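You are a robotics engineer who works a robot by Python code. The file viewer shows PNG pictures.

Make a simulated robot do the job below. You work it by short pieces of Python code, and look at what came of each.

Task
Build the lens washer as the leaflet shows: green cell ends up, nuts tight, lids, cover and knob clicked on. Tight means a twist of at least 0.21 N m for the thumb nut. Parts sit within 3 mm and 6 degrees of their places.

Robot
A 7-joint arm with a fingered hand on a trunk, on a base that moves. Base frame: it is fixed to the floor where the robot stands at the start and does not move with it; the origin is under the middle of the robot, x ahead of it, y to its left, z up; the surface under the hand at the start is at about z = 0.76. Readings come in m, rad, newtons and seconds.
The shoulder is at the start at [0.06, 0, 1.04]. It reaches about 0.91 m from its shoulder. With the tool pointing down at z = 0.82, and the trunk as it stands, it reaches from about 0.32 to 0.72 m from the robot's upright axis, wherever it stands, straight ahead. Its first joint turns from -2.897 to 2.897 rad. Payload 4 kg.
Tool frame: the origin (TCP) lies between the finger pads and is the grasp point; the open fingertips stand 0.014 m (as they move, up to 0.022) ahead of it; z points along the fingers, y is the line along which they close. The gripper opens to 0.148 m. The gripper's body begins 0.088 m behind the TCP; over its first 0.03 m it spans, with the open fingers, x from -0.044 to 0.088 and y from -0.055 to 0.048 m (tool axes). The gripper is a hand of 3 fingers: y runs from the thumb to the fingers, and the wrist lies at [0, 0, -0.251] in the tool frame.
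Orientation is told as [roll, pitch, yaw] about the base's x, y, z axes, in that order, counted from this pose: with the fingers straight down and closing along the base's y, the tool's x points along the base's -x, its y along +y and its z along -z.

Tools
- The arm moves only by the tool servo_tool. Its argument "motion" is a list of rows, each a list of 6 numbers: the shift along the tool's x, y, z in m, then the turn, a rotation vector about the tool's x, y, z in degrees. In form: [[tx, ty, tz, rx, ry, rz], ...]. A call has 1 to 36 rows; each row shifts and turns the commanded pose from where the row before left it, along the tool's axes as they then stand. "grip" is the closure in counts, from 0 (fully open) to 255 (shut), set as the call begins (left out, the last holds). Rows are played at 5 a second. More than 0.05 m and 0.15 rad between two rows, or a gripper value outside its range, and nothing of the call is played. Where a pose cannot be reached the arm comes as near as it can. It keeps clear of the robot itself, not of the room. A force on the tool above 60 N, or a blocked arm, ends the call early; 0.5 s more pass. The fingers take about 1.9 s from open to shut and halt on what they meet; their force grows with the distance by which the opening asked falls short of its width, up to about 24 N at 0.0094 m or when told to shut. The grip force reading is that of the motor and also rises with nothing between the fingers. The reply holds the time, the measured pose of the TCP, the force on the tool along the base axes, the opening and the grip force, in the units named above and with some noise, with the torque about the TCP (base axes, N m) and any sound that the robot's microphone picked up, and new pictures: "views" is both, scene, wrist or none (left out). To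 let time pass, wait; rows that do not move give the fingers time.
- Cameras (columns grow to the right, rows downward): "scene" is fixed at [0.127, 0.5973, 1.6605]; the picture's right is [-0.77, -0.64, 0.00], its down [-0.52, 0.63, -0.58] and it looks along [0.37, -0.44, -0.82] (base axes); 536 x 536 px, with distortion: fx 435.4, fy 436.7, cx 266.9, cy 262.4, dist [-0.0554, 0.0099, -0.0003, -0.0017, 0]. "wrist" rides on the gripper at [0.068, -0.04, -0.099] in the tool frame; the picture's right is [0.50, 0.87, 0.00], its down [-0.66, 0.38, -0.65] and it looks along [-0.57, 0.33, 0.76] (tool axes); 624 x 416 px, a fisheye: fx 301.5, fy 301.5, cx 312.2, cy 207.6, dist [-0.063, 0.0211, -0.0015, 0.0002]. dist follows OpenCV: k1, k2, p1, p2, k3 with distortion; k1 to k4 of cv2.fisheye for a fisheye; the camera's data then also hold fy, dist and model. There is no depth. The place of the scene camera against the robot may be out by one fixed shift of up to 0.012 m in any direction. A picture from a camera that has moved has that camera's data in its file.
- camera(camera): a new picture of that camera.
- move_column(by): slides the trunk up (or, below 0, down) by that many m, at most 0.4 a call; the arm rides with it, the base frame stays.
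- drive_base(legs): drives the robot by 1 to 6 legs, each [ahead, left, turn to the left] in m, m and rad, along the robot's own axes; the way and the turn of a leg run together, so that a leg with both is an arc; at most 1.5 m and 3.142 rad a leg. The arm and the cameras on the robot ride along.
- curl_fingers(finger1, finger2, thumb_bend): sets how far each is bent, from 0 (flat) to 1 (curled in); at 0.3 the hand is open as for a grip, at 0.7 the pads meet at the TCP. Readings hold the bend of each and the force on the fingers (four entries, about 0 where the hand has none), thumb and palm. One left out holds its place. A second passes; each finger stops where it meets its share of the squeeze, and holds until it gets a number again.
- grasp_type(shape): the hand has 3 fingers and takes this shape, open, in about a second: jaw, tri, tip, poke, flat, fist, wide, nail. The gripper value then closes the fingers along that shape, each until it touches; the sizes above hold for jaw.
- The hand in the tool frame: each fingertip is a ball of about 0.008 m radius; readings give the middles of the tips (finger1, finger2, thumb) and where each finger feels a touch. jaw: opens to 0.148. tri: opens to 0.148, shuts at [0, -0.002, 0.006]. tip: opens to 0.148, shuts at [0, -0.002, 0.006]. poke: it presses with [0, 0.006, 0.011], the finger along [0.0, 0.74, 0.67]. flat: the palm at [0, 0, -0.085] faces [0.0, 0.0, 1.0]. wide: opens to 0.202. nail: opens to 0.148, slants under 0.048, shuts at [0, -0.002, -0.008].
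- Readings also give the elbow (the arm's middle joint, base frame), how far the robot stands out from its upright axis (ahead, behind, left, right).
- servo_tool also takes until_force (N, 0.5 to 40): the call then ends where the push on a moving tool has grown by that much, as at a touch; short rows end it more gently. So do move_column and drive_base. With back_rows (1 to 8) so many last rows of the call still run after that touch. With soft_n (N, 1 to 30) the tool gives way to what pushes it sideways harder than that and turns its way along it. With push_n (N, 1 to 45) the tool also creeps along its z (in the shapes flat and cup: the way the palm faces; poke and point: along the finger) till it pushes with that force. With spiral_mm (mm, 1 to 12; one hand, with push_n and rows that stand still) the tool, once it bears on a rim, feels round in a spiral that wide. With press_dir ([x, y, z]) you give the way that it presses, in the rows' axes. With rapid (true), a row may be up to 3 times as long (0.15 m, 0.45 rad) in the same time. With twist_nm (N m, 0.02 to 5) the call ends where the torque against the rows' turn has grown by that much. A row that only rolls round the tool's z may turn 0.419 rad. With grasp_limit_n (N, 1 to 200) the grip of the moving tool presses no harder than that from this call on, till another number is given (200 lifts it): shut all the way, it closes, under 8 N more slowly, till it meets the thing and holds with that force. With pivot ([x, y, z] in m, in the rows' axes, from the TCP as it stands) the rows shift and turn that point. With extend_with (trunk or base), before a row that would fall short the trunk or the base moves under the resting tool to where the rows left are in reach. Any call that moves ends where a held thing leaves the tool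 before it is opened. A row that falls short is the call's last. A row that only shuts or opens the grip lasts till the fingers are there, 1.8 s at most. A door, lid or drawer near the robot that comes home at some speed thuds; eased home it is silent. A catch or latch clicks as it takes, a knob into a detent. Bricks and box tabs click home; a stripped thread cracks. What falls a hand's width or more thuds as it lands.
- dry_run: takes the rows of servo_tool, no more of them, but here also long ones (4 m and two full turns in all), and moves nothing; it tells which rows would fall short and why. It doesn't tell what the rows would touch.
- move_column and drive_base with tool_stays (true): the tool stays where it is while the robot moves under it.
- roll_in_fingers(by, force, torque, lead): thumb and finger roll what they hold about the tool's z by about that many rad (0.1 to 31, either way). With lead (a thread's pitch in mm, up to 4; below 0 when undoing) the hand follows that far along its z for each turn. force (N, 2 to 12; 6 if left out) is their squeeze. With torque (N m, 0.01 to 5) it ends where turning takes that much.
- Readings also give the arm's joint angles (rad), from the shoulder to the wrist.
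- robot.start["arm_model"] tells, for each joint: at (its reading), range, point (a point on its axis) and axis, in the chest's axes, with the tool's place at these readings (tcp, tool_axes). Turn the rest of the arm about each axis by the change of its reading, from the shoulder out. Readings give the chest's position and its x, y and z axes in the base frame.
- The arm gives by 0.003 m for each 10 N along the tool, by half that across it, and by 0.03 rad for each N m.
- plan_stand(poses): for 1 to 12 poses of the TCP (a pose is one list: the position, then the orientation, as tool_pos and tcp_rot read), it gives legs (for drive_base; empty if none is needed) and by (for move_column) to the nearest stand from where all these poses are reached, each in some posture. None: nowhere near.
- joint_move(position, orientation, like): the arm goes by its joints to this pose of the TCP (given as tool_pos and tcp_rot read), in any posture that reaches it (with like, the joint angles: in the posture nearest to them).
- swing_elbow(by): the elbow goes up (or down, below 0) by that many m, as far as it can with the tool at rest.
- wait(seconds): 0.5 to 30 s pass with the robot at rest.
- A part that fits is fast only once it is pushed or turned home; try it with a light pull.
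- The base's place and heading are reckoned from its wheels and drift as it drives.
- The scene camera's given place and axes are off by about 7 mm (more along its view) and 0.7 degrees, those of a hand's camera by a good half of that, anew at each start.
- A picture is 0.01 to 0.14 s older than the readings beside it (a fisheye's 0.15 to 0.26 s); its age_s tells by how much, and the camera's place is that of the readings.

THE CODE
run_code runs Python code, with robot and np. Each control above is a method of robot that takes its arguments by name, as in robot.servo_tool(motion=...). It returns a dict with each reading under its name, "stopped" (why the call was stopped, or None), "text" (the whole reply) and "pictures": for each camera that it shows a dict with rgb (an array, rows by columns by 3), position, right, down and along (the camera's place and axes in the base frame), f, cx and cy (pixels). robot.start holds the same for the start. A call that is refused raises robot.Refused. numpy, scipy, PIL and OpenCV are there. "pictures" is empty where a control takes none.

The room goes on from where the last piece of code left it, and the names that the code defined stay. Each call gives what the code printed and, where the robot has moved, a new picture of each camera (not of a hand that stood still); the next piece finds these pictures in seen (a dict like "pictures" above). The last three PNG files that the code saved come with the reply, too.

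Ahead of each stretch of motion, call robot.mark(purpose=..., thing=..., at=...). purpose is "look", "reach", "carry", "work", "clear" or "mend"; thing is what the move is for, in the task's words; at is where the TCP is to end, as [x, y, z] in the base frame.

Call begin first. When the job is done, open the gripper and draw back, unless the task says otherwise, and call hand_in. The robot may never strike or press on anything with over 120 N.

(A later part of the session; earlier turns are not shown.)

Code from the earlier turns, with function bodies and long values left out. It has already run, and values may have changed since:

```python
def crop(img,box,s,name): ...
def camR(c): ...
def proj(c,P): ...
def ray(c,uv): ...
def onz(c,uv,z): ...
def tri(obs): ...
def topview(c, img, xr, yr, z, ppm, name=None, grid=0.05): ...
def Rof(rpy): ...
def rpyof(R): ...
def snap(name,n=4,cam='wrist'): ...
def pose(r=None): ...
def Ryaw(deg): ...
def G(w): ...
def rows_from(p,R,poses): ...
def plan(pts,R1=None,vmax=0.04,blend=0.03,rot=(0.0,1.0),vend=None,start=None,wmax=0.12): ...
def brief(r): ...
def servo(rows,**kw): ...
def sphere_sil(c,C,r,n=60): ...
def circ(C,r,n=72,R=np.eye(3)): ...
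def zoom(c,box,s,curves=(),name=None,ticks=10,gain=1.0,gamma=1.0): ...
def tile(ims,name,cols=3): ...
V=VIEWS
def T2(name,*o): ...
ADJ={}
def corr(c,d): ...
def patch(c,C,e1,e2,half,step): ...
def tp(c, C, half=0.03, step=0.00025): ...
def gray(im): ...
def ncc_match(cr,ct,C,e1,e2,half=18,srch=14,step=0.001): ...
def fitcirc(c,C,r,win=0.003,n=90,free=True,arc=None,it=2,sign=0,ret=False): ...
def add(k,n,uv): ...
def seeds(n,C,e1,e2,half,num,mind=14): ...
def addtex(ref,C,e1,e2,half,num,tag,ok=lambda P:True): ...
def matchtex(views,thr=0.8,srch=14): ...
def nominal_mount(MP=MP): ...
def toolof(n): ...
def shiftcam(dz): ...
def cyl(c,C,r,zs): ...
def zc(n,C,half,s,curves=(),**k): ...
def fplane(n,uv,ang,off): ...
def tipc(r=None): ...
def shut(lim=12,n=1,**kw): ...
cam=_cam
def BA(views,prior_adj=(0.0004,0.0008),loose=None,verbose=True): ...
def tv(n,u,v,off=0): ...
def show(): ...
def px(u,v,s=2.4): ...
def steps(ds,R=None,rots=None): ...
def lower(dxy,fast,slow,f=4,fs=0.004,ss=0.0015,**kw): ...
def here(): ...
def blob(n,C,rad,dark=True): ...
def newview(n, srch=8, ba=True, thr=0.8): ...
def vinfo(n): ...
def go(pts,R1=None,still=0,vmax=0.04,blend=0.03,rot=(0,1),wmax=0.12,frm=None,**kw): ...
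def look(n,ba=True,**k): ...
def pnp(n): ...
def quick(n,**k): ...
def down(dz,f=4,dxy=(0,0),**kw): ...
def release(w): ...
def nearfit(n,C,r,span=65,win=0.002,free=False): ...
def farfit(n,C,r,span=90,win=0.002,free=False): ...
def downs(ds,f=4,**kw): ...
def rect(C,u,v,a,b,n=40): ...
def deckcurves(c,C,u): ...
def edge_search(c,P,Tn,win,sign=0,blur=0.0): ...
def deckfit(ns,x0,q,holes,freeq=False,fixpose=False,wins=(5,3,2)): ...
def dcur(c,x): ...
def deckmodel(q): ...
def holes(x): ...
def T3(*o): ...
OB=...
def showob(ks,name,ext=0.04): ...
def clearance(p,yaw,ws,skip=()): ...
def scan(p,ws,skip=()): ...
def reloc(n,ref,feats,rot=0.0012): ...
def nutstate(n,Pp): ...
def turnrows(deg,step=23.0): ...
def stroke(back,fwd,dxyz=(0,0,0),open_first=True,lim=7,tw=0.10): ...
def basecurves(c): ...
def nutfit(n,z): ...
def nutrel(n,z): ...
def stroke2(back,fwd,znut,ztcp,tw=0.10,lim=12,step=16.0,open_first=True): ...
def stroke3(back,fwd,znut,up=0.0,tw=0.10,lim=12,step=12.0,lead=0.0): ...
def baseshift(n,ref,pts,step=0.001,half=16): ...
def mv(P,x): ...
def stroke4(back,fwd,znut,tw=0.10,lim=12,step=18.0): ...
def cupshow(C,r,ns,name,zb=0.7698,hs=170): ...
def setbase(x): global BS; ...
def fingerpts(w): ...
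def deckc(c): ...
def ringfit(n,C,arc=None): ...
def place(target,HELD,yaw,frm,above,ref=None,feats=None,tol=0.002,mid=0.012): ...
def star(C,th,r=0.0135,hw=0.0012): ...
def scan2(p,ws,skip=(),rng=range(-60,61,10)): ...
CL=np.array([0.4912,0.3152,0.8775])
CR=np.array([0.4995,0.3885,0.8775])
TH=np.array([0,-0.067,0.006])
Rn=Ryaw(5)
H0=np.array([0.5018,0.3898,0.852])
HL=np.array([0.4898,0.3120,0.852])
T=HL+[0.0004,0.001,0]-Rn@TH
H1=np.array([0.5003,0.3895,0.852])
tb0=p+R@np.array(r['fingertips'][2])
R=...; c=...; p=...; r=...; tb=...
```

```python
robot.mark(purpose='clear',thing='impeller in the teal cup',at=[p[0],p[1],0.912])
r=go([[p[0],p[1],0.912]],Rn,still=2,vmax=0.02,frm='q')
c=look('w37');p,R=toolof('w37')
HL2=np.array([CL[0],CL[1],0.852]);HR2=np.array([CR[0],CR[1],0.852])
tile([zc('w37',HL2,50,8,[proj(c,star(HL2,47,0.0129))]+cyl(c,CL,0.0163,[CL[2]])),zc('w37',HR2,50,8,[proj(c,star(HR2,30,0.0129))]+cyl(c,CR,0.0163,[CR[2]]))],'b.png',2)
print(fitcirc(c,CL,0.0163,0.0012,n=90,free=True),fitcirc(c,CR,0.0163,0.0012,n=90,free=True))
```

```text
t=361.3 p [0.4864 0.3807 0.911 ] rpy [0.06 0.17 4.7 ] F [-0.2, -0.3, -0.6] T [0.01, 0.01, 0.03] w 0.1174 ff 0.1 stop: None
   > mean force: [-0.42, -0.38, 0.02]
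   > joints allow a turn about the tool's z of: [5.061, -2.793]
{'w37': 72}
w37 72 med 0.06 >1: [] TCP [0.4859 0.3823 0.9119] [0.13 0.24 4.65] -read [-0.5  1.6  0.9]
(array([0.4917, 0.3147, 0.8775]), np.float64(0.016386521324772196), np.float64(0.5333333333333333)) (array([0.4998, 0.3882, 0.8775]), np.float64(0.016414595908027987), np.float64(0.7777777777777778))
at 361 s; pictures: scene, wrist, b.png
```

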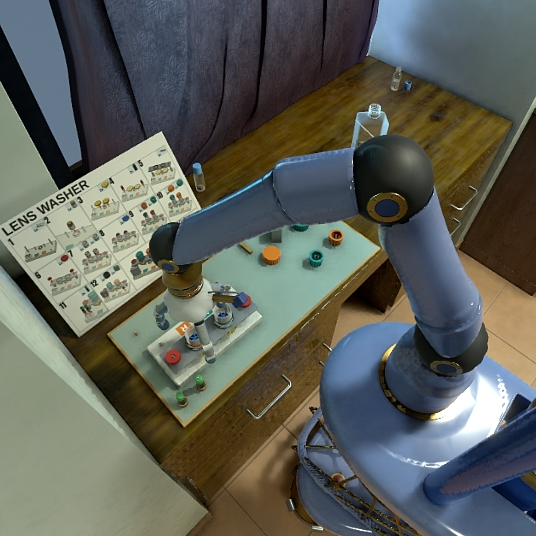

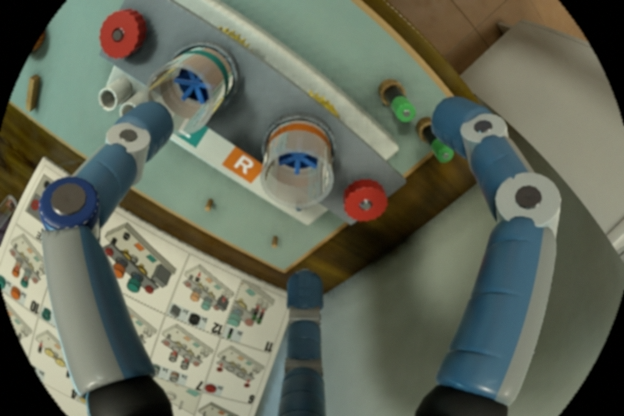

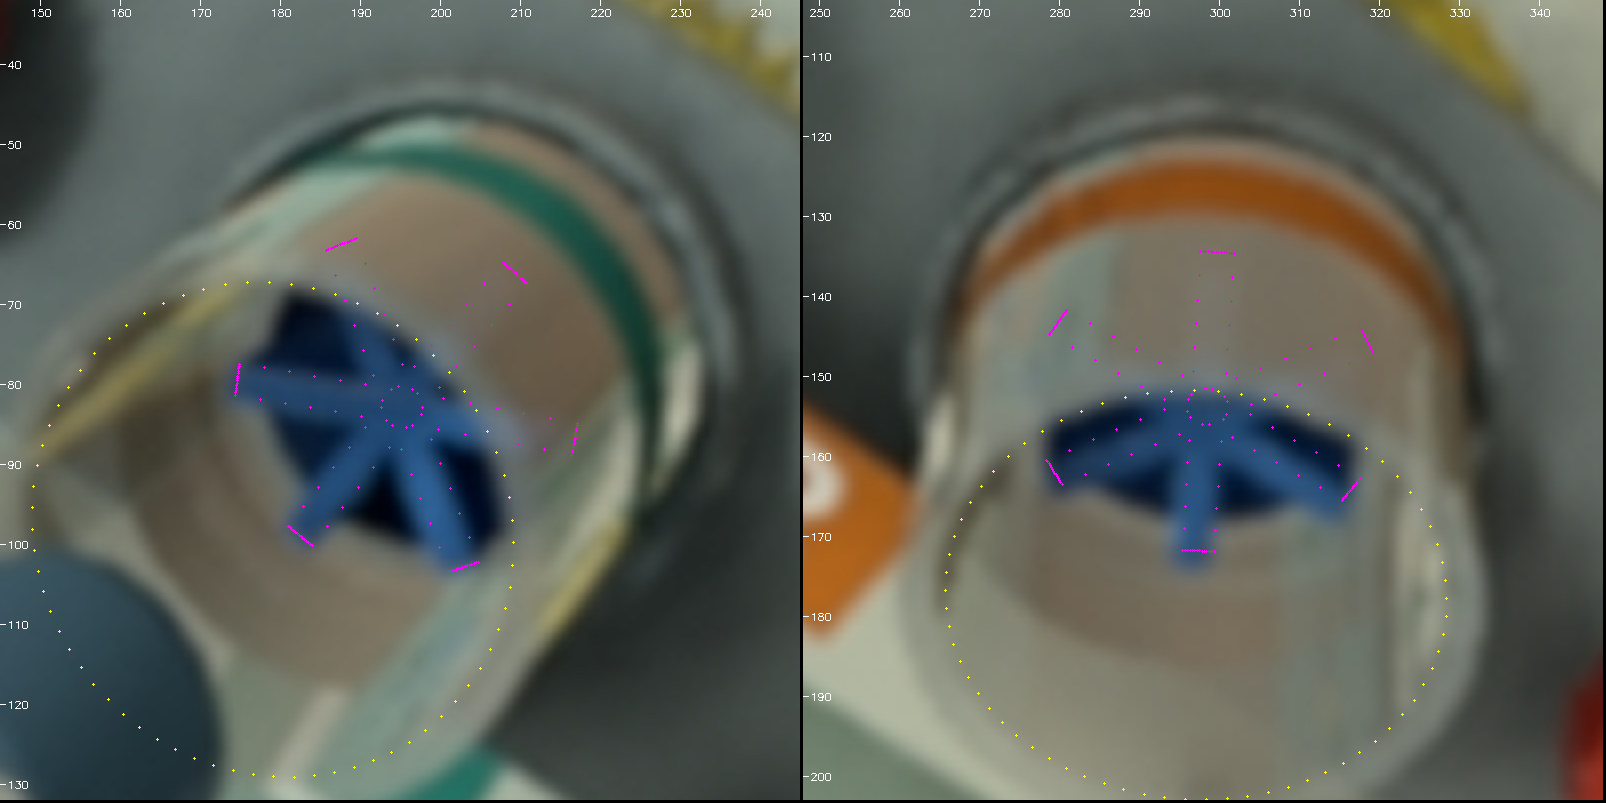

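```python
CL=np.array([0.4915,0.3149,0.8775]);CR=np.array([0.4996,0.3884,0.8775])
for k in('tbask','obask','olid','tlid','knob'):
    print(k,[(n,round(float(np.linalg.norm(cam(n)['position']-OB[k][0])),2),proj(cam(n),OB[k][0])[0].round()) for n in V if n[0] in 'wg' and np.linalg.norm(cam(n)['position']-OB[k][0])<0.24 and 0<proj(cam(n),OB[k][0])[0][1]<416])
```

```text
tbask [('w2', 0.2, array([357.,  58.])), ('w3', 0.16, array([190.,  67.])), ('w4', 0.12, array([157., 112.])), ('w5', 0.12, array([159., 112.])), ('w14', 0.17, array([38., 97.])), ('w20', 0.22, array([37., 50.])), ('w26', 0.16, array([488.,  91.])), ('w32', 0.11, array([381.,  38.])), ('g2', 0.08, array([393.,  57.]))]
obask [('w2', 0.2, array([240.,   0.])), ('w3', 0.19, array([218., 201.])), ('w4', 0.17, array([205., 262.])), ('w5', 0.17, array([207., 262.])), ('w20', 0.24, array([ 67., 163.])), ('w26', 0.17, array([389., 207.]))]
olid [('w14', 0.15, array([207., 203.])), ('w17', 0.21, array([123., 229.])), ('w29', 0.16, array([126., 116.])), ('g1', 0.14, array([ 85., 154.])), ('w32', 0.18, array([363., 245.])), ('g2', 0.16, array([363., 288.]))]
tlid [('w3', 0.18, array([385., 177.])), ('w4', 0.16, array([402., 237.])), ('w5', 0.16, array([405., 237.])), ('w20', 0.18, array([187., 138.])), ('w32', 0.16, array([133., 158.])), ('g2', 0.14, array([103., 196.]))]
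knob [('w3', 0.23, array([308., 240.])), ('w4', 0.21, array([310., 294.])), ('w5', 0.21, array([312., 294.])), ('w20', 0.24, array([149., 209.])), ('w26', 0.24, array([397., 265.])), ('w32', 0.17, array([67., 34.])), ('g2', 0.16, array([25., 55.]))]
at 361 s; pictures: none, as the robot has not moved
```

```python
TB=np.array([0.4546,0.0234,0.798]);OBk=np.array([0.4548,-0.0631,0.798])
def bask(c,C): return cyl(c,C,0.019,[C[2],C[2]-0.009])+cyl(c,C,0.0145,[0.7698])+cyl(c,C,0.0135,[C[2]])
tile([zc(n,TB-[0,0,0.01],h,250/h,bask(cam(n),TB),gain=1.4) for n,h in(('w4',75),('w14',55),('w26',60),('g2',90))]+[zc(n,OBk-[0,0,0.01],h,250/h,bask(cam(n),OBk),gain=1.4) for n,h in(('w3',50),('w26',55))],'a.png',3)
for n in('w3','w4','w14','w26','w32','g2'):
    print(n,[ (lambda f:(f[0].round(4),round(f[1],4),round(f[2],2)))(fitcirc(cam(n),TB,r,0.002)) for r in(0.0135,0.019)])
for n in('w3','w4','w26','w20'):
    print(n,[ (lambda f:(f[0].round(4),round(f[1],4),round(f[2],2)))(fitcirc(cam(n),OBk,r,0.002)) for r in(0.0135,0.019)])
scan2([0.4546,0.0234,0.80],[0.035,0.052],('tbask',),range(-60,31,10))
scan2([0.4548,-0.0631,0.80],[0.035,0.052],('obask','tbask'),range(-60,31,10))
```

```text
w3 [(array([0.4547, 0.0236, 0.798 ]), np.float64(0.0142), np.float64(0.74)), (array([0.4548, 0.0239, 0.798 ]), np.float64(0.019), np.float64(0.83))]
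w4 [(array([0.4563, 0.0241, 0.798 ]), np.float64(0.0142), np.float64(0.92)), (array([0.4564, 0.0244, 0.798 ]), np.float64(0.0189), np.float64(0.91))]
w14 [(array([0.4552, 0.0238, 0.798 ]), np.float64(0.0136), np.float64(0.52)), (array([0.4558, 0.0237, 0.798 ]), np.float64(0.0189), np.float64(0.69))]
w26 [(array([0.456 , 0.0238, 0.798 ]), np.float64(0.0134), np.float64(0.63)), (array([0.4568, 0.0237, 0.798 ]), np.float64(0.0187), np.float64(0.67))]
w32 [(array([0.4547, 0.0241, 0.798 ]), np.float64(0.0137), np.float64(0.67)), (array([0.4551, 0.0242, 0.798 ]), np.float64(0.0191), np.float64(0.71))]
g2 [(array([0.4541, 0.024 , 0.798 ]), np.float64(0.0139), np.float64(0.63)), (array([0.4546, 0.0243, 0.798 ]), np.float64(0.0192), np.float64(0.74))]
w3 [(array([ 0.4547, -0.0637,  0.798 ]), np.float64(0.014), np.float64(0.47)), (array([ 0.4547, -0.0639,  0.798 ]), np.float64(0.019), np.float64(0.57))]
w4 [(array([ 0.4564, -0.0627,  0.798 ]), np.float64(0.0138), np.float64(0.53)), (array([ 0.457 , -0.0628,  0.798 ]), np.float64(0.0188), np.float64(0.69))]
w26 [(array([ 0.4564, -0.0633,  0.798 ]), np.float64(0.0131), np.float64(0.6)), (array([ 0.4566, -0.0635,  0.798 ]), np.float64(0.0189), np.float64(0.71))]
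w20 [(array([ 0.4529, -0.0637,  0.798 ]), np.float64(0.0136), np.float64(0.51)), (array([ 0.4524, -0.0639,  0.798 ]), np.float64(0.0193), np.float64(0.72))]
-60:46obask -50:40obask -40:33obask -30:27obask -20:22obask -10:18obask 0:17obask 10:18obask 20:22obask 30:27obask
-60:25knob -50:28knob -40:33knob -30:34tlid -20:33tlid -10:35tlid 0:38tlid 10:35knob 20:30knob 30:27knob
at 361 s; pictures: a.png
```

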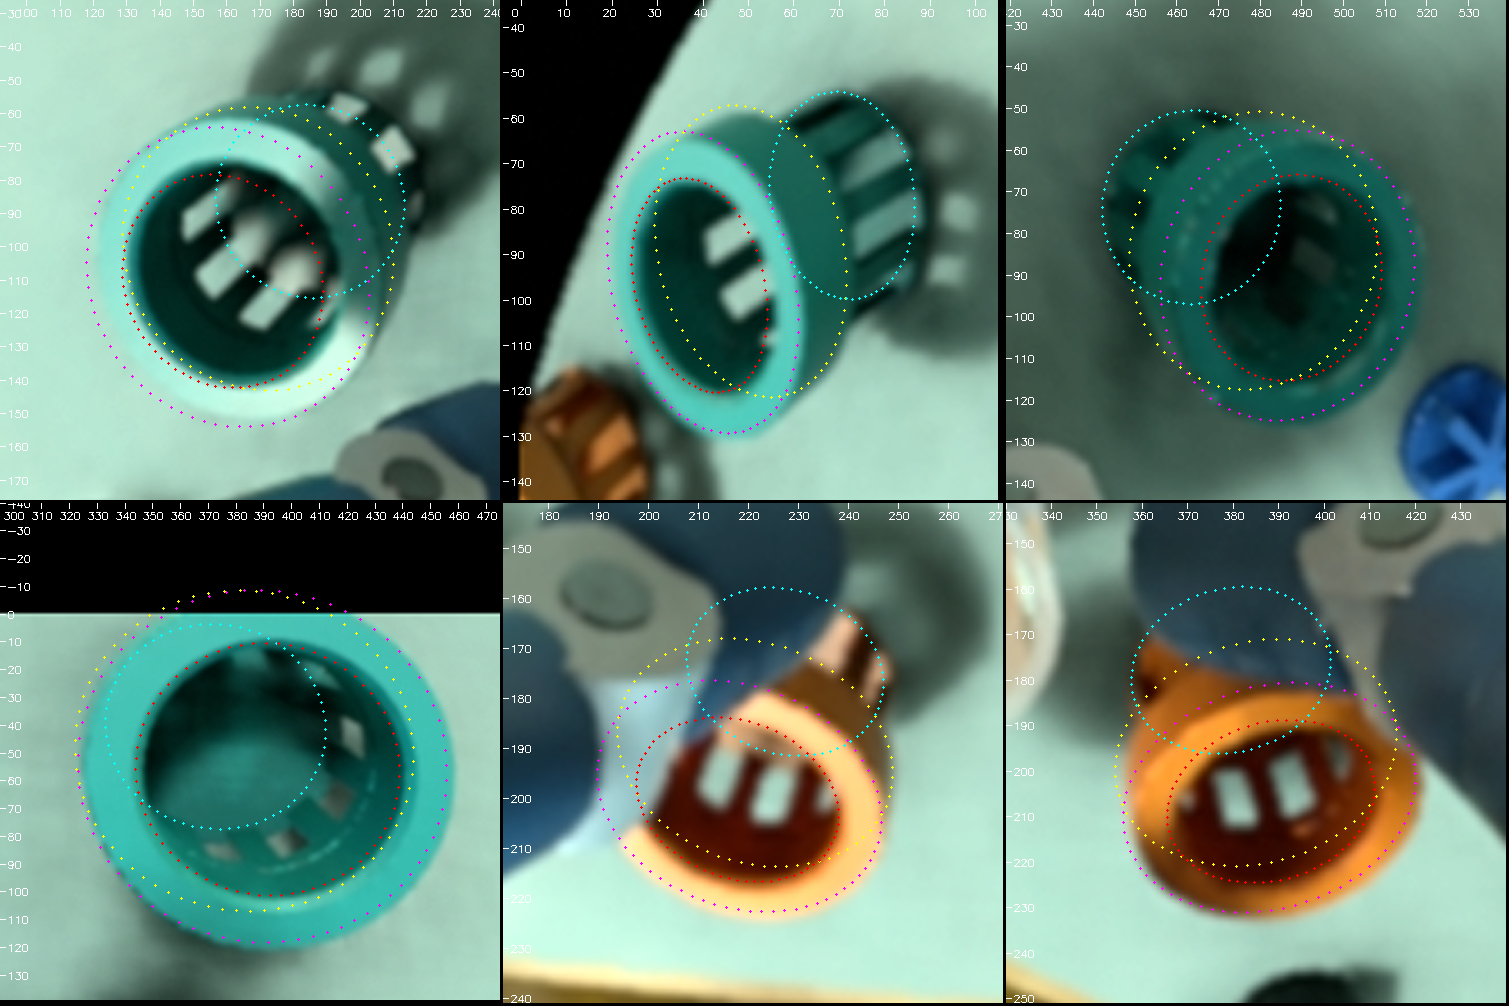

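```python
def tricirc(views,C,r,win=0.002,it=2):
    C=np.array(C,float)
    for i in range(it):
        obs=[]
        for n in views:
            f=fitcirc(cam(n),C,r,win)
            obs.append((n,proj(cam(n),f[0])[0]))
        C,e=T3(*obs)
    return C,e
TB,e=tricirc(['w3','w4','w26','w32','g2','w14'],TB,0.019);print(TB,e)
OBk,e=tricirc(['w3','w4','w26','w20'],[0.455,-0.0635,0.7995],0.019);print(OBk,e)
robot.mark(purpose='reach',thing='teal basket',at=[TB[0],TB[1],0.801])
r=go([[TB[0]+0.005,TB[1]+0.05,0.905],[TB[0],TB[1],0.87],[TB[0],TB[1],0.826]],Ryaw(-35),still=2,vmax=0.045,blend=0.04,rot=(0.05,0.85),frm='w37',grip=G(0.054))
c=look('w38');p,R=toolof('w38');f=fitcirc(c,TB,0.019,0.002);print(f,p-f[0])
zc('w38',TB-[0,0,0.01],70,7,cyl(c,TB,0.019,[TB[2],TB[2]-0.01])+cyl(c,TB,0.015,[0.7698]),name='b.png',gain=1.3)
```

```text
[0.4555 0.024  0.7984] 2.2
[ 0.4555 -0.0625  0.8004] 2.2
t=364.4 p [0.4564 0.0238 0.8232] rpy [  0.     0.17 -34.84] F [-0.1, 0.0, 0.3] T [-0.01, 0.01, 0.0] w 0.0534 ff 0.1 stop: None
   > mean force: [-0.36, 0.17, -0.06]
   > joints allow a turn about the tool's z of: [5.411, -2.618]
{'w38': 39}
w38 39 med 0.04 >1: [] TCP [0.4573 0.0242 0.8233] [  0.04   0.16 -34.83] -read [0.9 0.4 0.1]
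(array([0.455 , 0.0236, 0.7984]), np.float64(0.018901925907287703), np.float64(0.9777777777777777)) [0.0023 0.0006 0.0249]
at 364 s; pictures: scene, wrist, b.png
```

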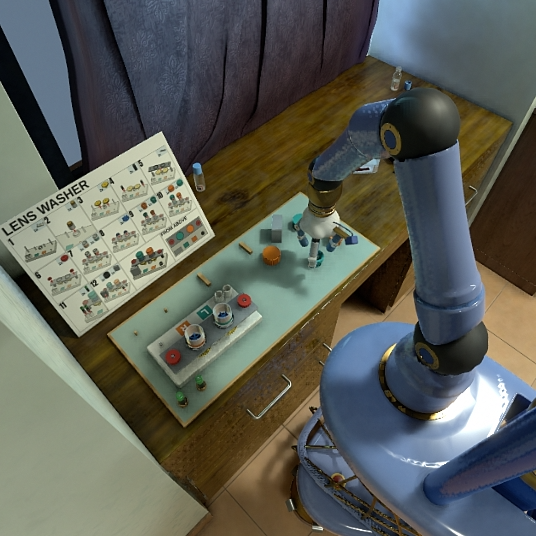

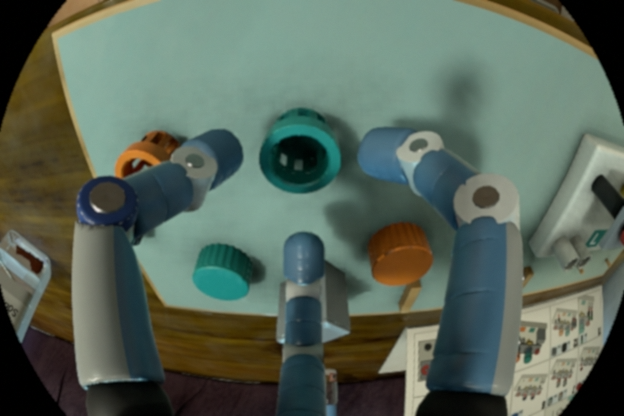

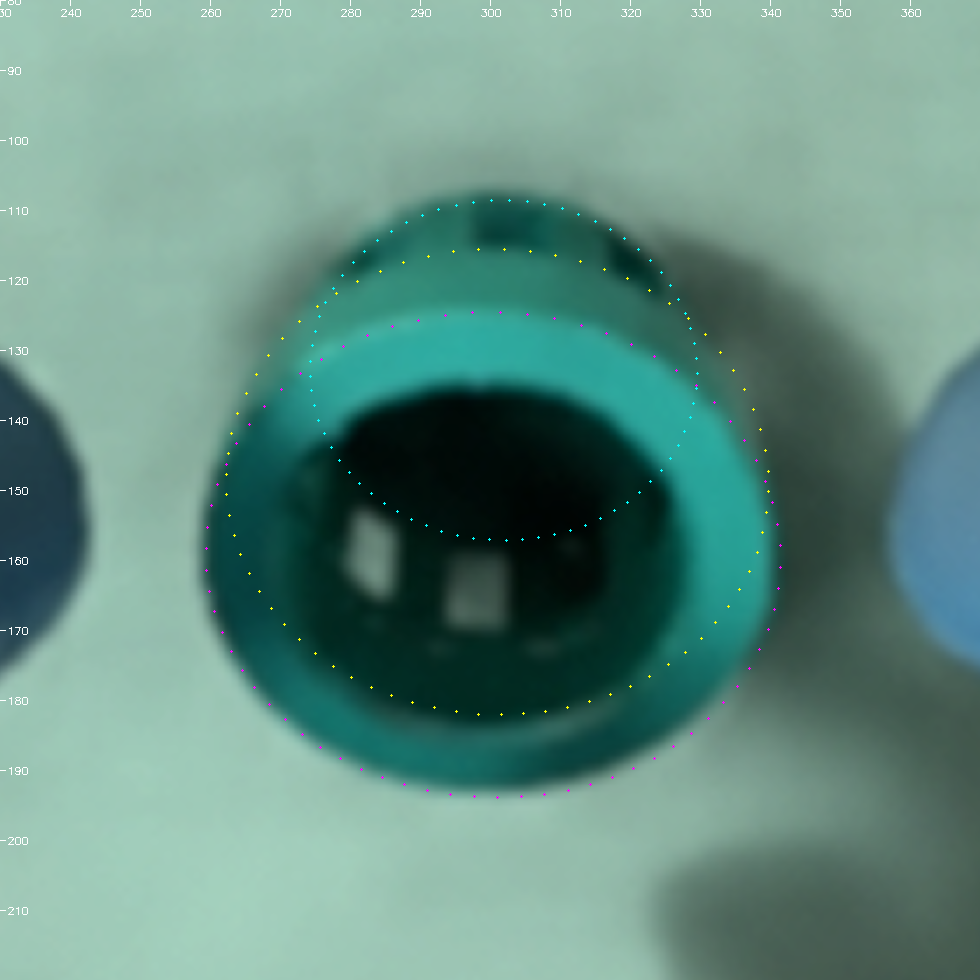

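```python
TB=np.array([0.455,0.0236,0.7984]);OBk=np.array([0.455,-0.0635,0.7984])
tile([zc(n,C-[0,0,0.012],h,330/h,gain=1.6,gamma=0.8) for n,C,h in(('w14',TB,50),('w20',TB,42),('w20',OBk,36),('w38',OBk,48))],'a.png',2)
```

```text
at 364 s; pictures: a.png
```

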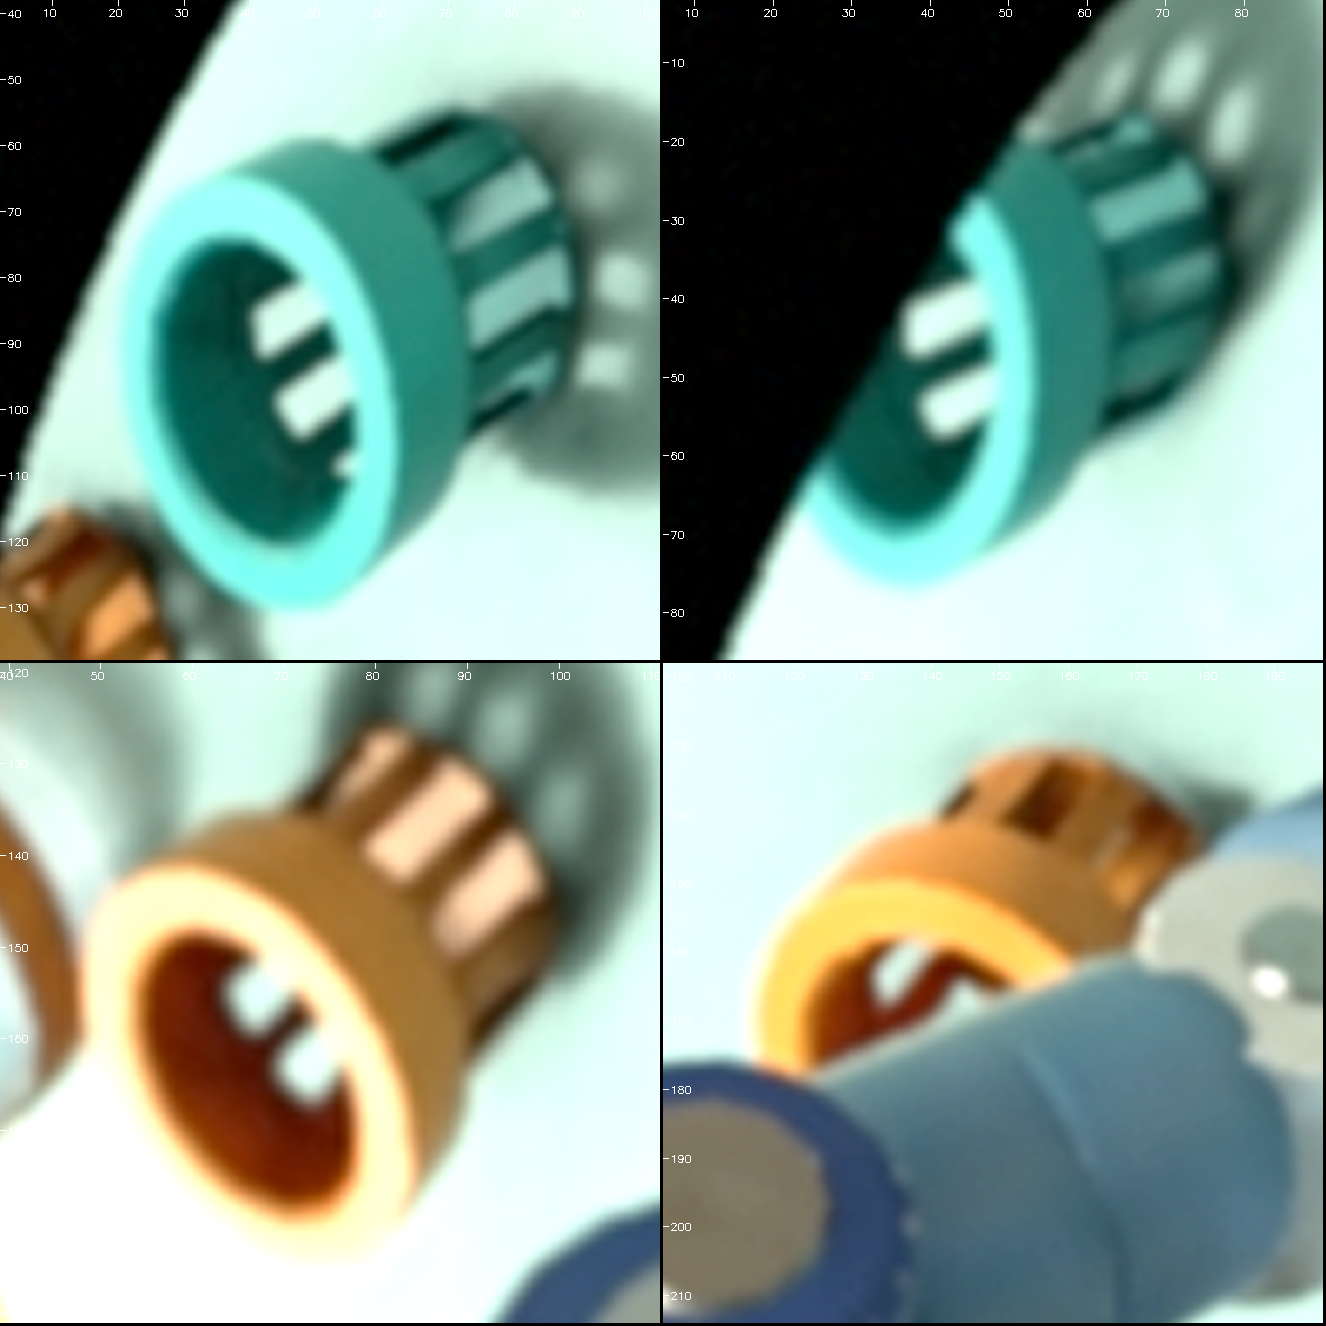

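```python
r=servo(steps([[-0.0015,-0.0003,-0.006],[0,0,-0.009],[0,0,-0.006],[0,0,-0.0025]],R)+[[0]*6]*2)
c=quick('q');p,R=toolof('q');f=fitcirc(c,TB,0.019,0.002);print(f,(p-f[0])*1000)
if abs(p-f[0])[:2].max()<0.0025 and 0.7985<p[2]<0.8012:
    r=shut(6,n=2)
    c=quick('q');p,R=toolof('q');f=fitcirc(c,TB,0.0135,0.002);print(f,(p-f[0])*1000)
zc('q',TB-[0,0,0.008],75,7,cyl(c,f[0],0.019,[TB[2],TB[2]-0.01])+cyl(c,f[0],0.015,[0.7698]),name='b.png',gain=1.3)
```

```text
t=365.9 p [0.4541 0.0238 0.7995] rpy [  0.     0.17 -34.84] F [-0.3, 0.0, 0.6] T [-0.03, 0.02, 0.03] w 0.0534 ff 0.1 stop: None
   > mean force: [-0.02, 0.14, -0.08]
   > joints allow a turn about the tool's z of: [5.411, -2.618]
{'q': 33}
q 33 med 0.06 >1: [] TCP [0.4555 0.024  0.7991] [ -0.     0.05 -34.81] -read [ 1.4  0.2 -0.4]
(array([0.4552, 0.0237, 0.7984]), np.float64(0.018972380673842996), np.float64(0.9111111111111111)) [0.2657 0.3105 0.666 ]
t=367.5 p [0.4542 0.0238 0.7995] rpy [  0.     0.17 -34.84] F [-0.3, 0.1, -0.1] T [-0.02, 0.0, -0.03] w 0.0334 ff 6.0 stop: None
   > mean force: [-0.13, -0.11, -0.07]
   > touch: [[0.0155, 0.0101, 0.0053], [-0.0166, 0.0092, 0.0045], [0.0, -0.0174, 0.0052]]
   > joints allow a turn about the tool's z of: [5.411, -2.618]
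[[0.0204, 0.0127, 0.0049], [-0.0204, 0.0121, 0.0057], [0.0, -0.0232, 0.0056]] [4.8, 4.9, 0.0, 0.0, 4.9, 0.0] (array([0.0002, 0.0004, 0.0054]), np.float64(0.02364686129066219))
{'q': 33}
q 33 med 0.06 >1: [] TCP [0.4555 0.0237 0.7995] [  0.     0.03 -34.82] -read [ 1.3 -0.1 -0. ]
(array([0.4566, 0.0253, 0.7984]), np.float64(0.013472246630986345), np.float64(0.9)) [-1.1256 -1.5738  1.0572]
at 368 s; pictures: scene, wrist, b.png
```

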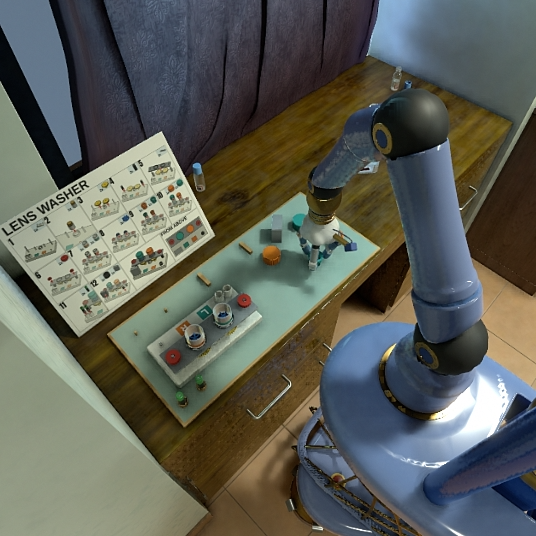

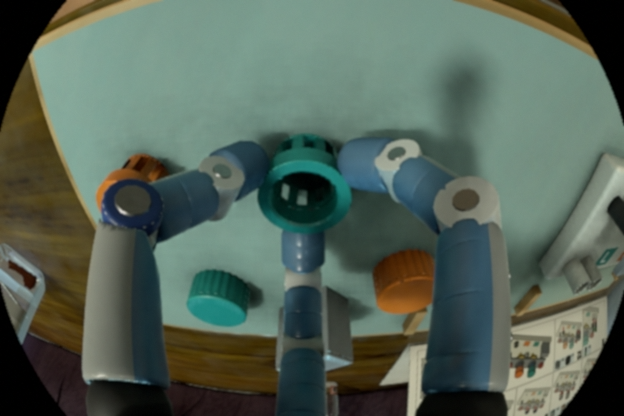

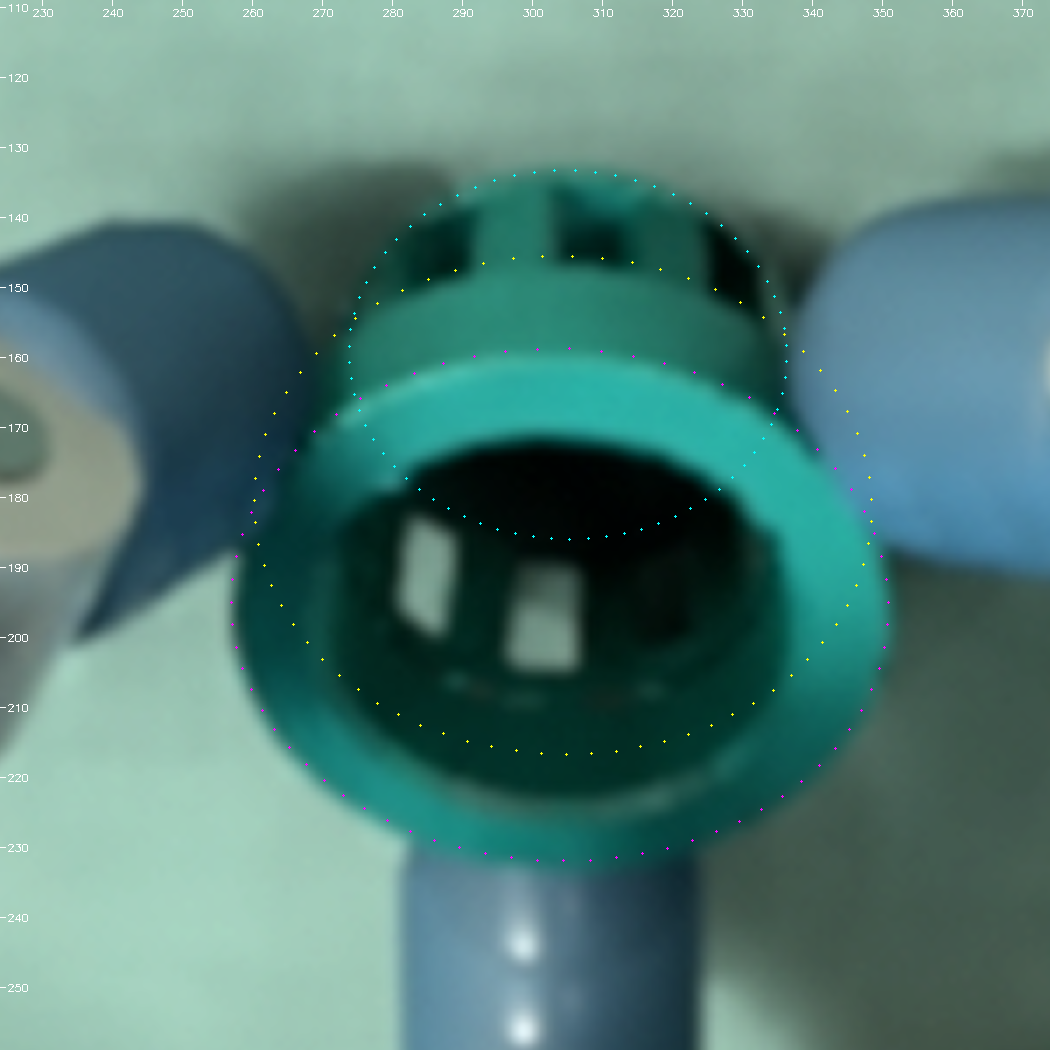

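```python
fb=nearfit('q',np.array([f[0][0],f[0][1],0.7700]),0.015,span=55,win=0.0015);fo=farfit('q',f[0],0.019,span=100,win=0.0015,free=True);print(fb,fo)
V['g3']=V['q'];ADJ['g3']=ADJ['q'].copy()
HELD=R.T@(fb[0]-p);HTOP=R.T@(f[0]-p);print(HELD,HTOP)
T=CL+[0,0,0.009]-Ryaw(-35)@HELD;print(T)
robot.mark(purpose='carry',thing='teal basket',at=[T[0],T[1],0.888])
r=go([[p[0],p[1],0.925],[T[0],T[1],0.94],T],Ryaw(-35),still=2,vmax=0.04,blend=0.06,frm='q',grasp_limit_n=8)
c=look('w39');p,R=toolof('w39')
def heldbask(n,HELD,HTOP):
    c=cam(n);p,R=toolof(n)
    ft=fitcirc(c,p+R@HTOP,0.0135,0.0015);fb=nearfit(n,p+R@HELD,0.015,span=55,win=0.0012)
    print('top',R.T@(ft[0]-p),round(ft[1],4),ft[2],'bottom',R.T@(fb[0]-p),fb[2]);return ft[0],fb[0]
t_,b_=heldbask('w39',HELD,HTOP);print((b_-CL)*1000,(t_-b_)*1000)
print(nearfit('w39',CL,0.0163,span=60,win=0.001))
zc('w39',b_,80,6,cyl(c,b_,0.015,[b_[2]])+cyl(c,CL,0.0163,[CL[2]])+cyl(c,CL,0.0187,[CL[2],0.843])+cyl(c,t_,0.019,[t_[2]]),name='b.png',gain=1.3)
```

```text
(array([0.4565, 0.0259, 0.77  ]), 0.015, np.float64(0.625)) (array([0.4573, 0.0253, 0.7984]), np.float64(0.019091064455760202), np.float64(1.0))
[0.0004 0.0023 0.0295] [-0.      0.0019  0.0011]
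[0.4905 0.3128 0.916 ]
t=371.2 p [0.4887 0.3125 0.9174] rpy [  0.     0.17 -34.84] F [-0.4, -1.2, 0.3] T [0.05, 0.02, 0.02] w 0.0342 ff 7.6 stop: None
   > mean force: [-0.05, 0.0, -0.66]
   > touch: [[0.0166, 0.0093, 0.0048], [-0.017, 0.0087, 0.0054], [-0.0001, -0.0173, 0.0046]]
   > joints allow a turn about the tool's z of: [4.538, -3.316]
{'w39': 63}
w39 63 med 0.09 >1: [] TCP [0.4894 0.3135 0.9176] [ -0.01   0.04 -34.79] -read [0.7 1.  0.2]
top [-0.0006  0.0021  0.0011] 0.0133 0.9333333333333333 bottom [-0.      0.0017  0.0295] 0.45
[-1.1306 -0.0343 10.6716] [ 0.784   0.0199 28.3999]
(array([0.4918, 0.315 , 0.8775]), 0.0163, np.float64(0.775))
at 371 s; pictures: scene, wrist, b.png
```

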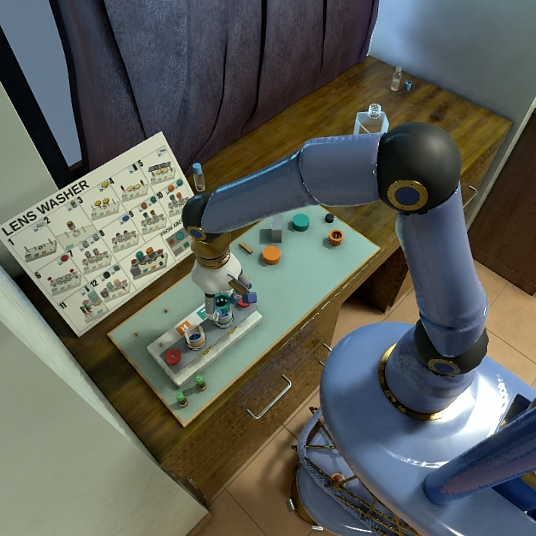

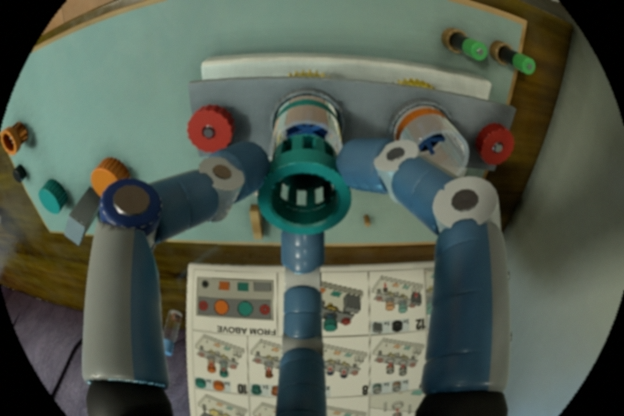

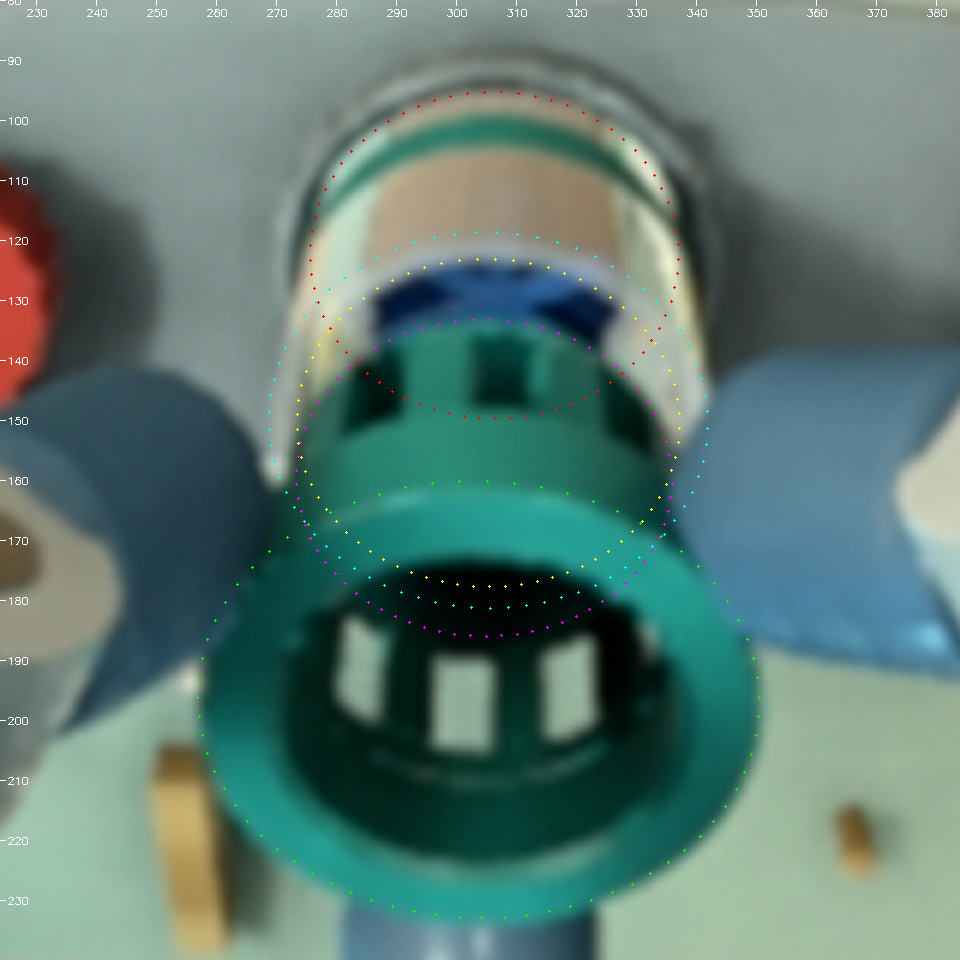

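```python
HELD=R.T@(b_-p);HTOP=R.T@(t_-p);CL=np.array([0.4917,0.3150,0.8775])
r=servo(steps([[0.0007,0,-0.003],[0,0,-0.0035],[0,0,-0.002]],R)+[[0]*6]*2)
c=quick('q');p,R=toolof('q');e=p+R@HELD-CL;print(e*1000,(p+R@HTOP-CL)*1000)
if np.linalg.norm(e[:2])<0.001:
    r=downs([[0,0,-0.002]]*2+[[0,0,-0.004]]*3+[[0,0,-0.002]]*2+[[0,0,-0.001]]*3,f=2.5)
    c=quick('q');p,R=toolof('q');print((p+R@HTOP-CL)*1000)
t_,b_=p+R@HTOP,p+R@HELD
zc('q',b_,80,6,cyl(c,b_,0.015,[b_[2]])+cyl(c,CL,0.0163,[CL[2]])+cyl(c,CL,0.0187,[CL[2],0.843])+cyl(c,t_,0.019,[t_[2]]),name='b.png',gain=1.3)
```

```text
t=372.3 p [0.4896 0.3117 0.9106] rpy [  0.     0.17 -34.84] F [-0.2, 0.1, -0.2] T [0.0, 0.01, 0.04] w 0.0338 ff 8.6 stop: None
   > mean force: [0.08, 0.02, -0.14]
   > touch: [[0.0161, 0.0098, 0.0049], [-0.0164, 0.0104, 0.0039], [0.0005, -0.0163, 0.0052]]
   > joints allow a turn about the tool's z of: [4.538, -3.316]
{'q': 60}
q 60 med 0.09 >1: [] TCP [0.4907 0.3133 0.9096] [  0.01   0.09 -34.77] -read [ 1.1  1.6 -1. ]
[-0.089  -0.2985  2.6209] [ 0.7099 -0.2969 31.0205]
t=375.2 p [0.4898 0.3137 0.8862] rpy [  0.     0.17 -34.84] F [-0.4, -0.9, 1.9] T [0.01, 0.05, 0.01] w 0.033 ff 8.6 stop: stopped in row 10: the force on the tool changed by as much as was asked; the commanded pose now lies on the row's line, as far along as the tool got
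   > touch: [[0.0158, 0.0095, 0.0052], [-0.0162, 0.0087, 0.0048], [0.0004, -0.0174, 0.0061]]
   > joints allow a turn about the tool's z of: [4.538, -3.316]
   > stopped in row 10: the force on the tool changed by as much as was asked; the commanded pose now lies on the row's line, as far along as the tool got
here [0.4906 0.3147 0.8866] [[0.0204, 0.0127, 0.0049], [-0.0207, 0.0122, 0.0053], [0.0004, -0.0235, 0.006]]
{'q': 48}
q 48 med 0.07 >1: [] TCP [0.4911 0.3136 0.8866] [ -0.02   0.08 -34.81] -read [ 1.3 -0.1  0.4]
[1.1716 0.0535 8.0216]
at 375 s; pictures: scene, wrist, b.png
```

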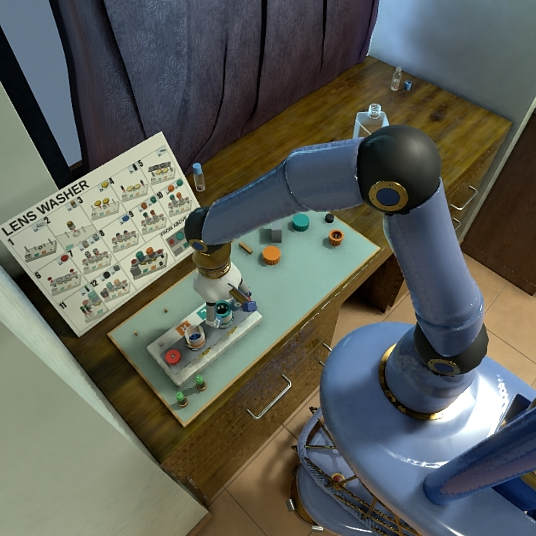

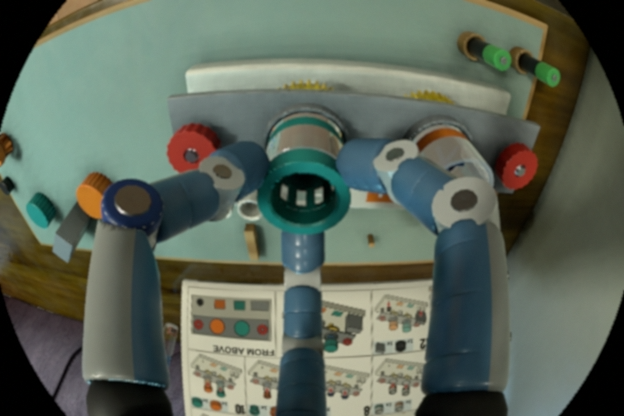

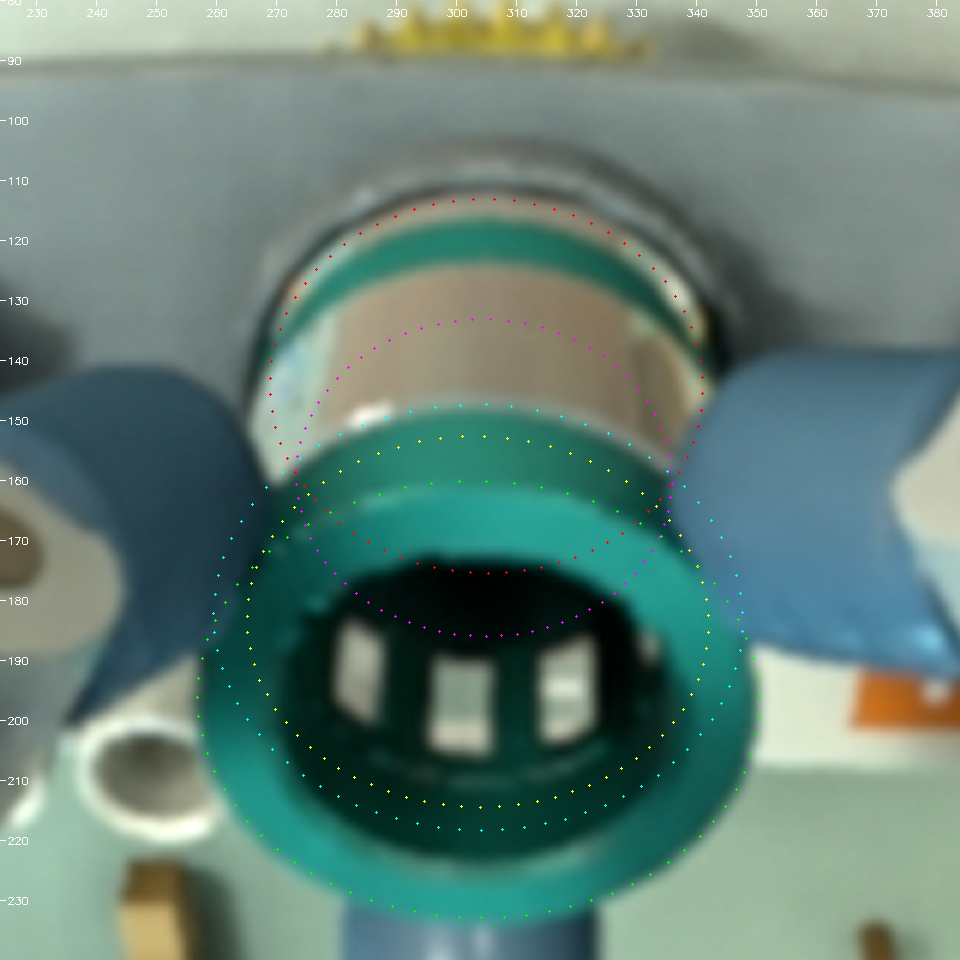

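```python
robot.mark(purpose='clear',thing='teal basket',at=[p[0],p[1],0.915])
release(0.054)
OB.pop('tbask',None);OB['tcup']=([CL[0],CL[1],0.886],0.019)
robot.mark(purpose='reach',thing='orange basket',at=[OBk[0],OBk[1],0.7995])
r=go([[p[0],p[1],0.935],[OBk[0],OBk[1]+0.02,0.90],[OBk[0],OBk[1],0.86],[OBk[0],OBk[1],0.826]],Ryaw(-35),still=2,vmax=0.045,blend=0.04,frm='q')
c=look('w40');p,R=toolof('w40');f=fitcirc(c,OBk,0.019,0.002);print(f,(p-f[0])*1000)
zc('w40',OBk-[0,0,0.01],70,7,cyl(c,f[0],0.019,[TB[2],TB[2]-0.008])+cyl(c,f[0],0.015,[0.7698]),name='b.png',gain=1.3)
```

```text
t=376.6 p [0.4899 0.3138 0.8858] rpy [  0.     0.17 -34.84] F [0.3, -0.4, -0.4] T [0.0, 0.0, -0.01] w 0.0531 ff 0.2 stop: None
   > mean force: [-0.23, -0.12, 0.82]
   > joints allow a turn about the tool's z of: [4.538, -3.316]
t=380.3 p [ 0.4506 -0.0641  0.8245] rpy [  0.29  -0.11 -35.24] F [0.3, -0.5, -0.1] T [-0.01, 0.0, 0.0] w 0.0532 ff 0.1 stop: None
   > mean force: [0.46, 0.36, -0.3]
   > joints allow a turn about the tool's z of: [5.411, -2.269]
{'w40': 69}
w40 69 med 0.06 >1: [] TCP [ 0.4515 -0.0628  0.8245] [  0.2   -0.1  -35.29] -read [ 0.9  1.3 -0. ]
(array([ 0.4552, -0.0627,  0.7984]), np.float64(0.0189271589592311), np.float64(0.9555555555555556)) [-3.6572 -0.0568 26.0993]
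at 380 s; pictures: scene, wrist, b.png
```

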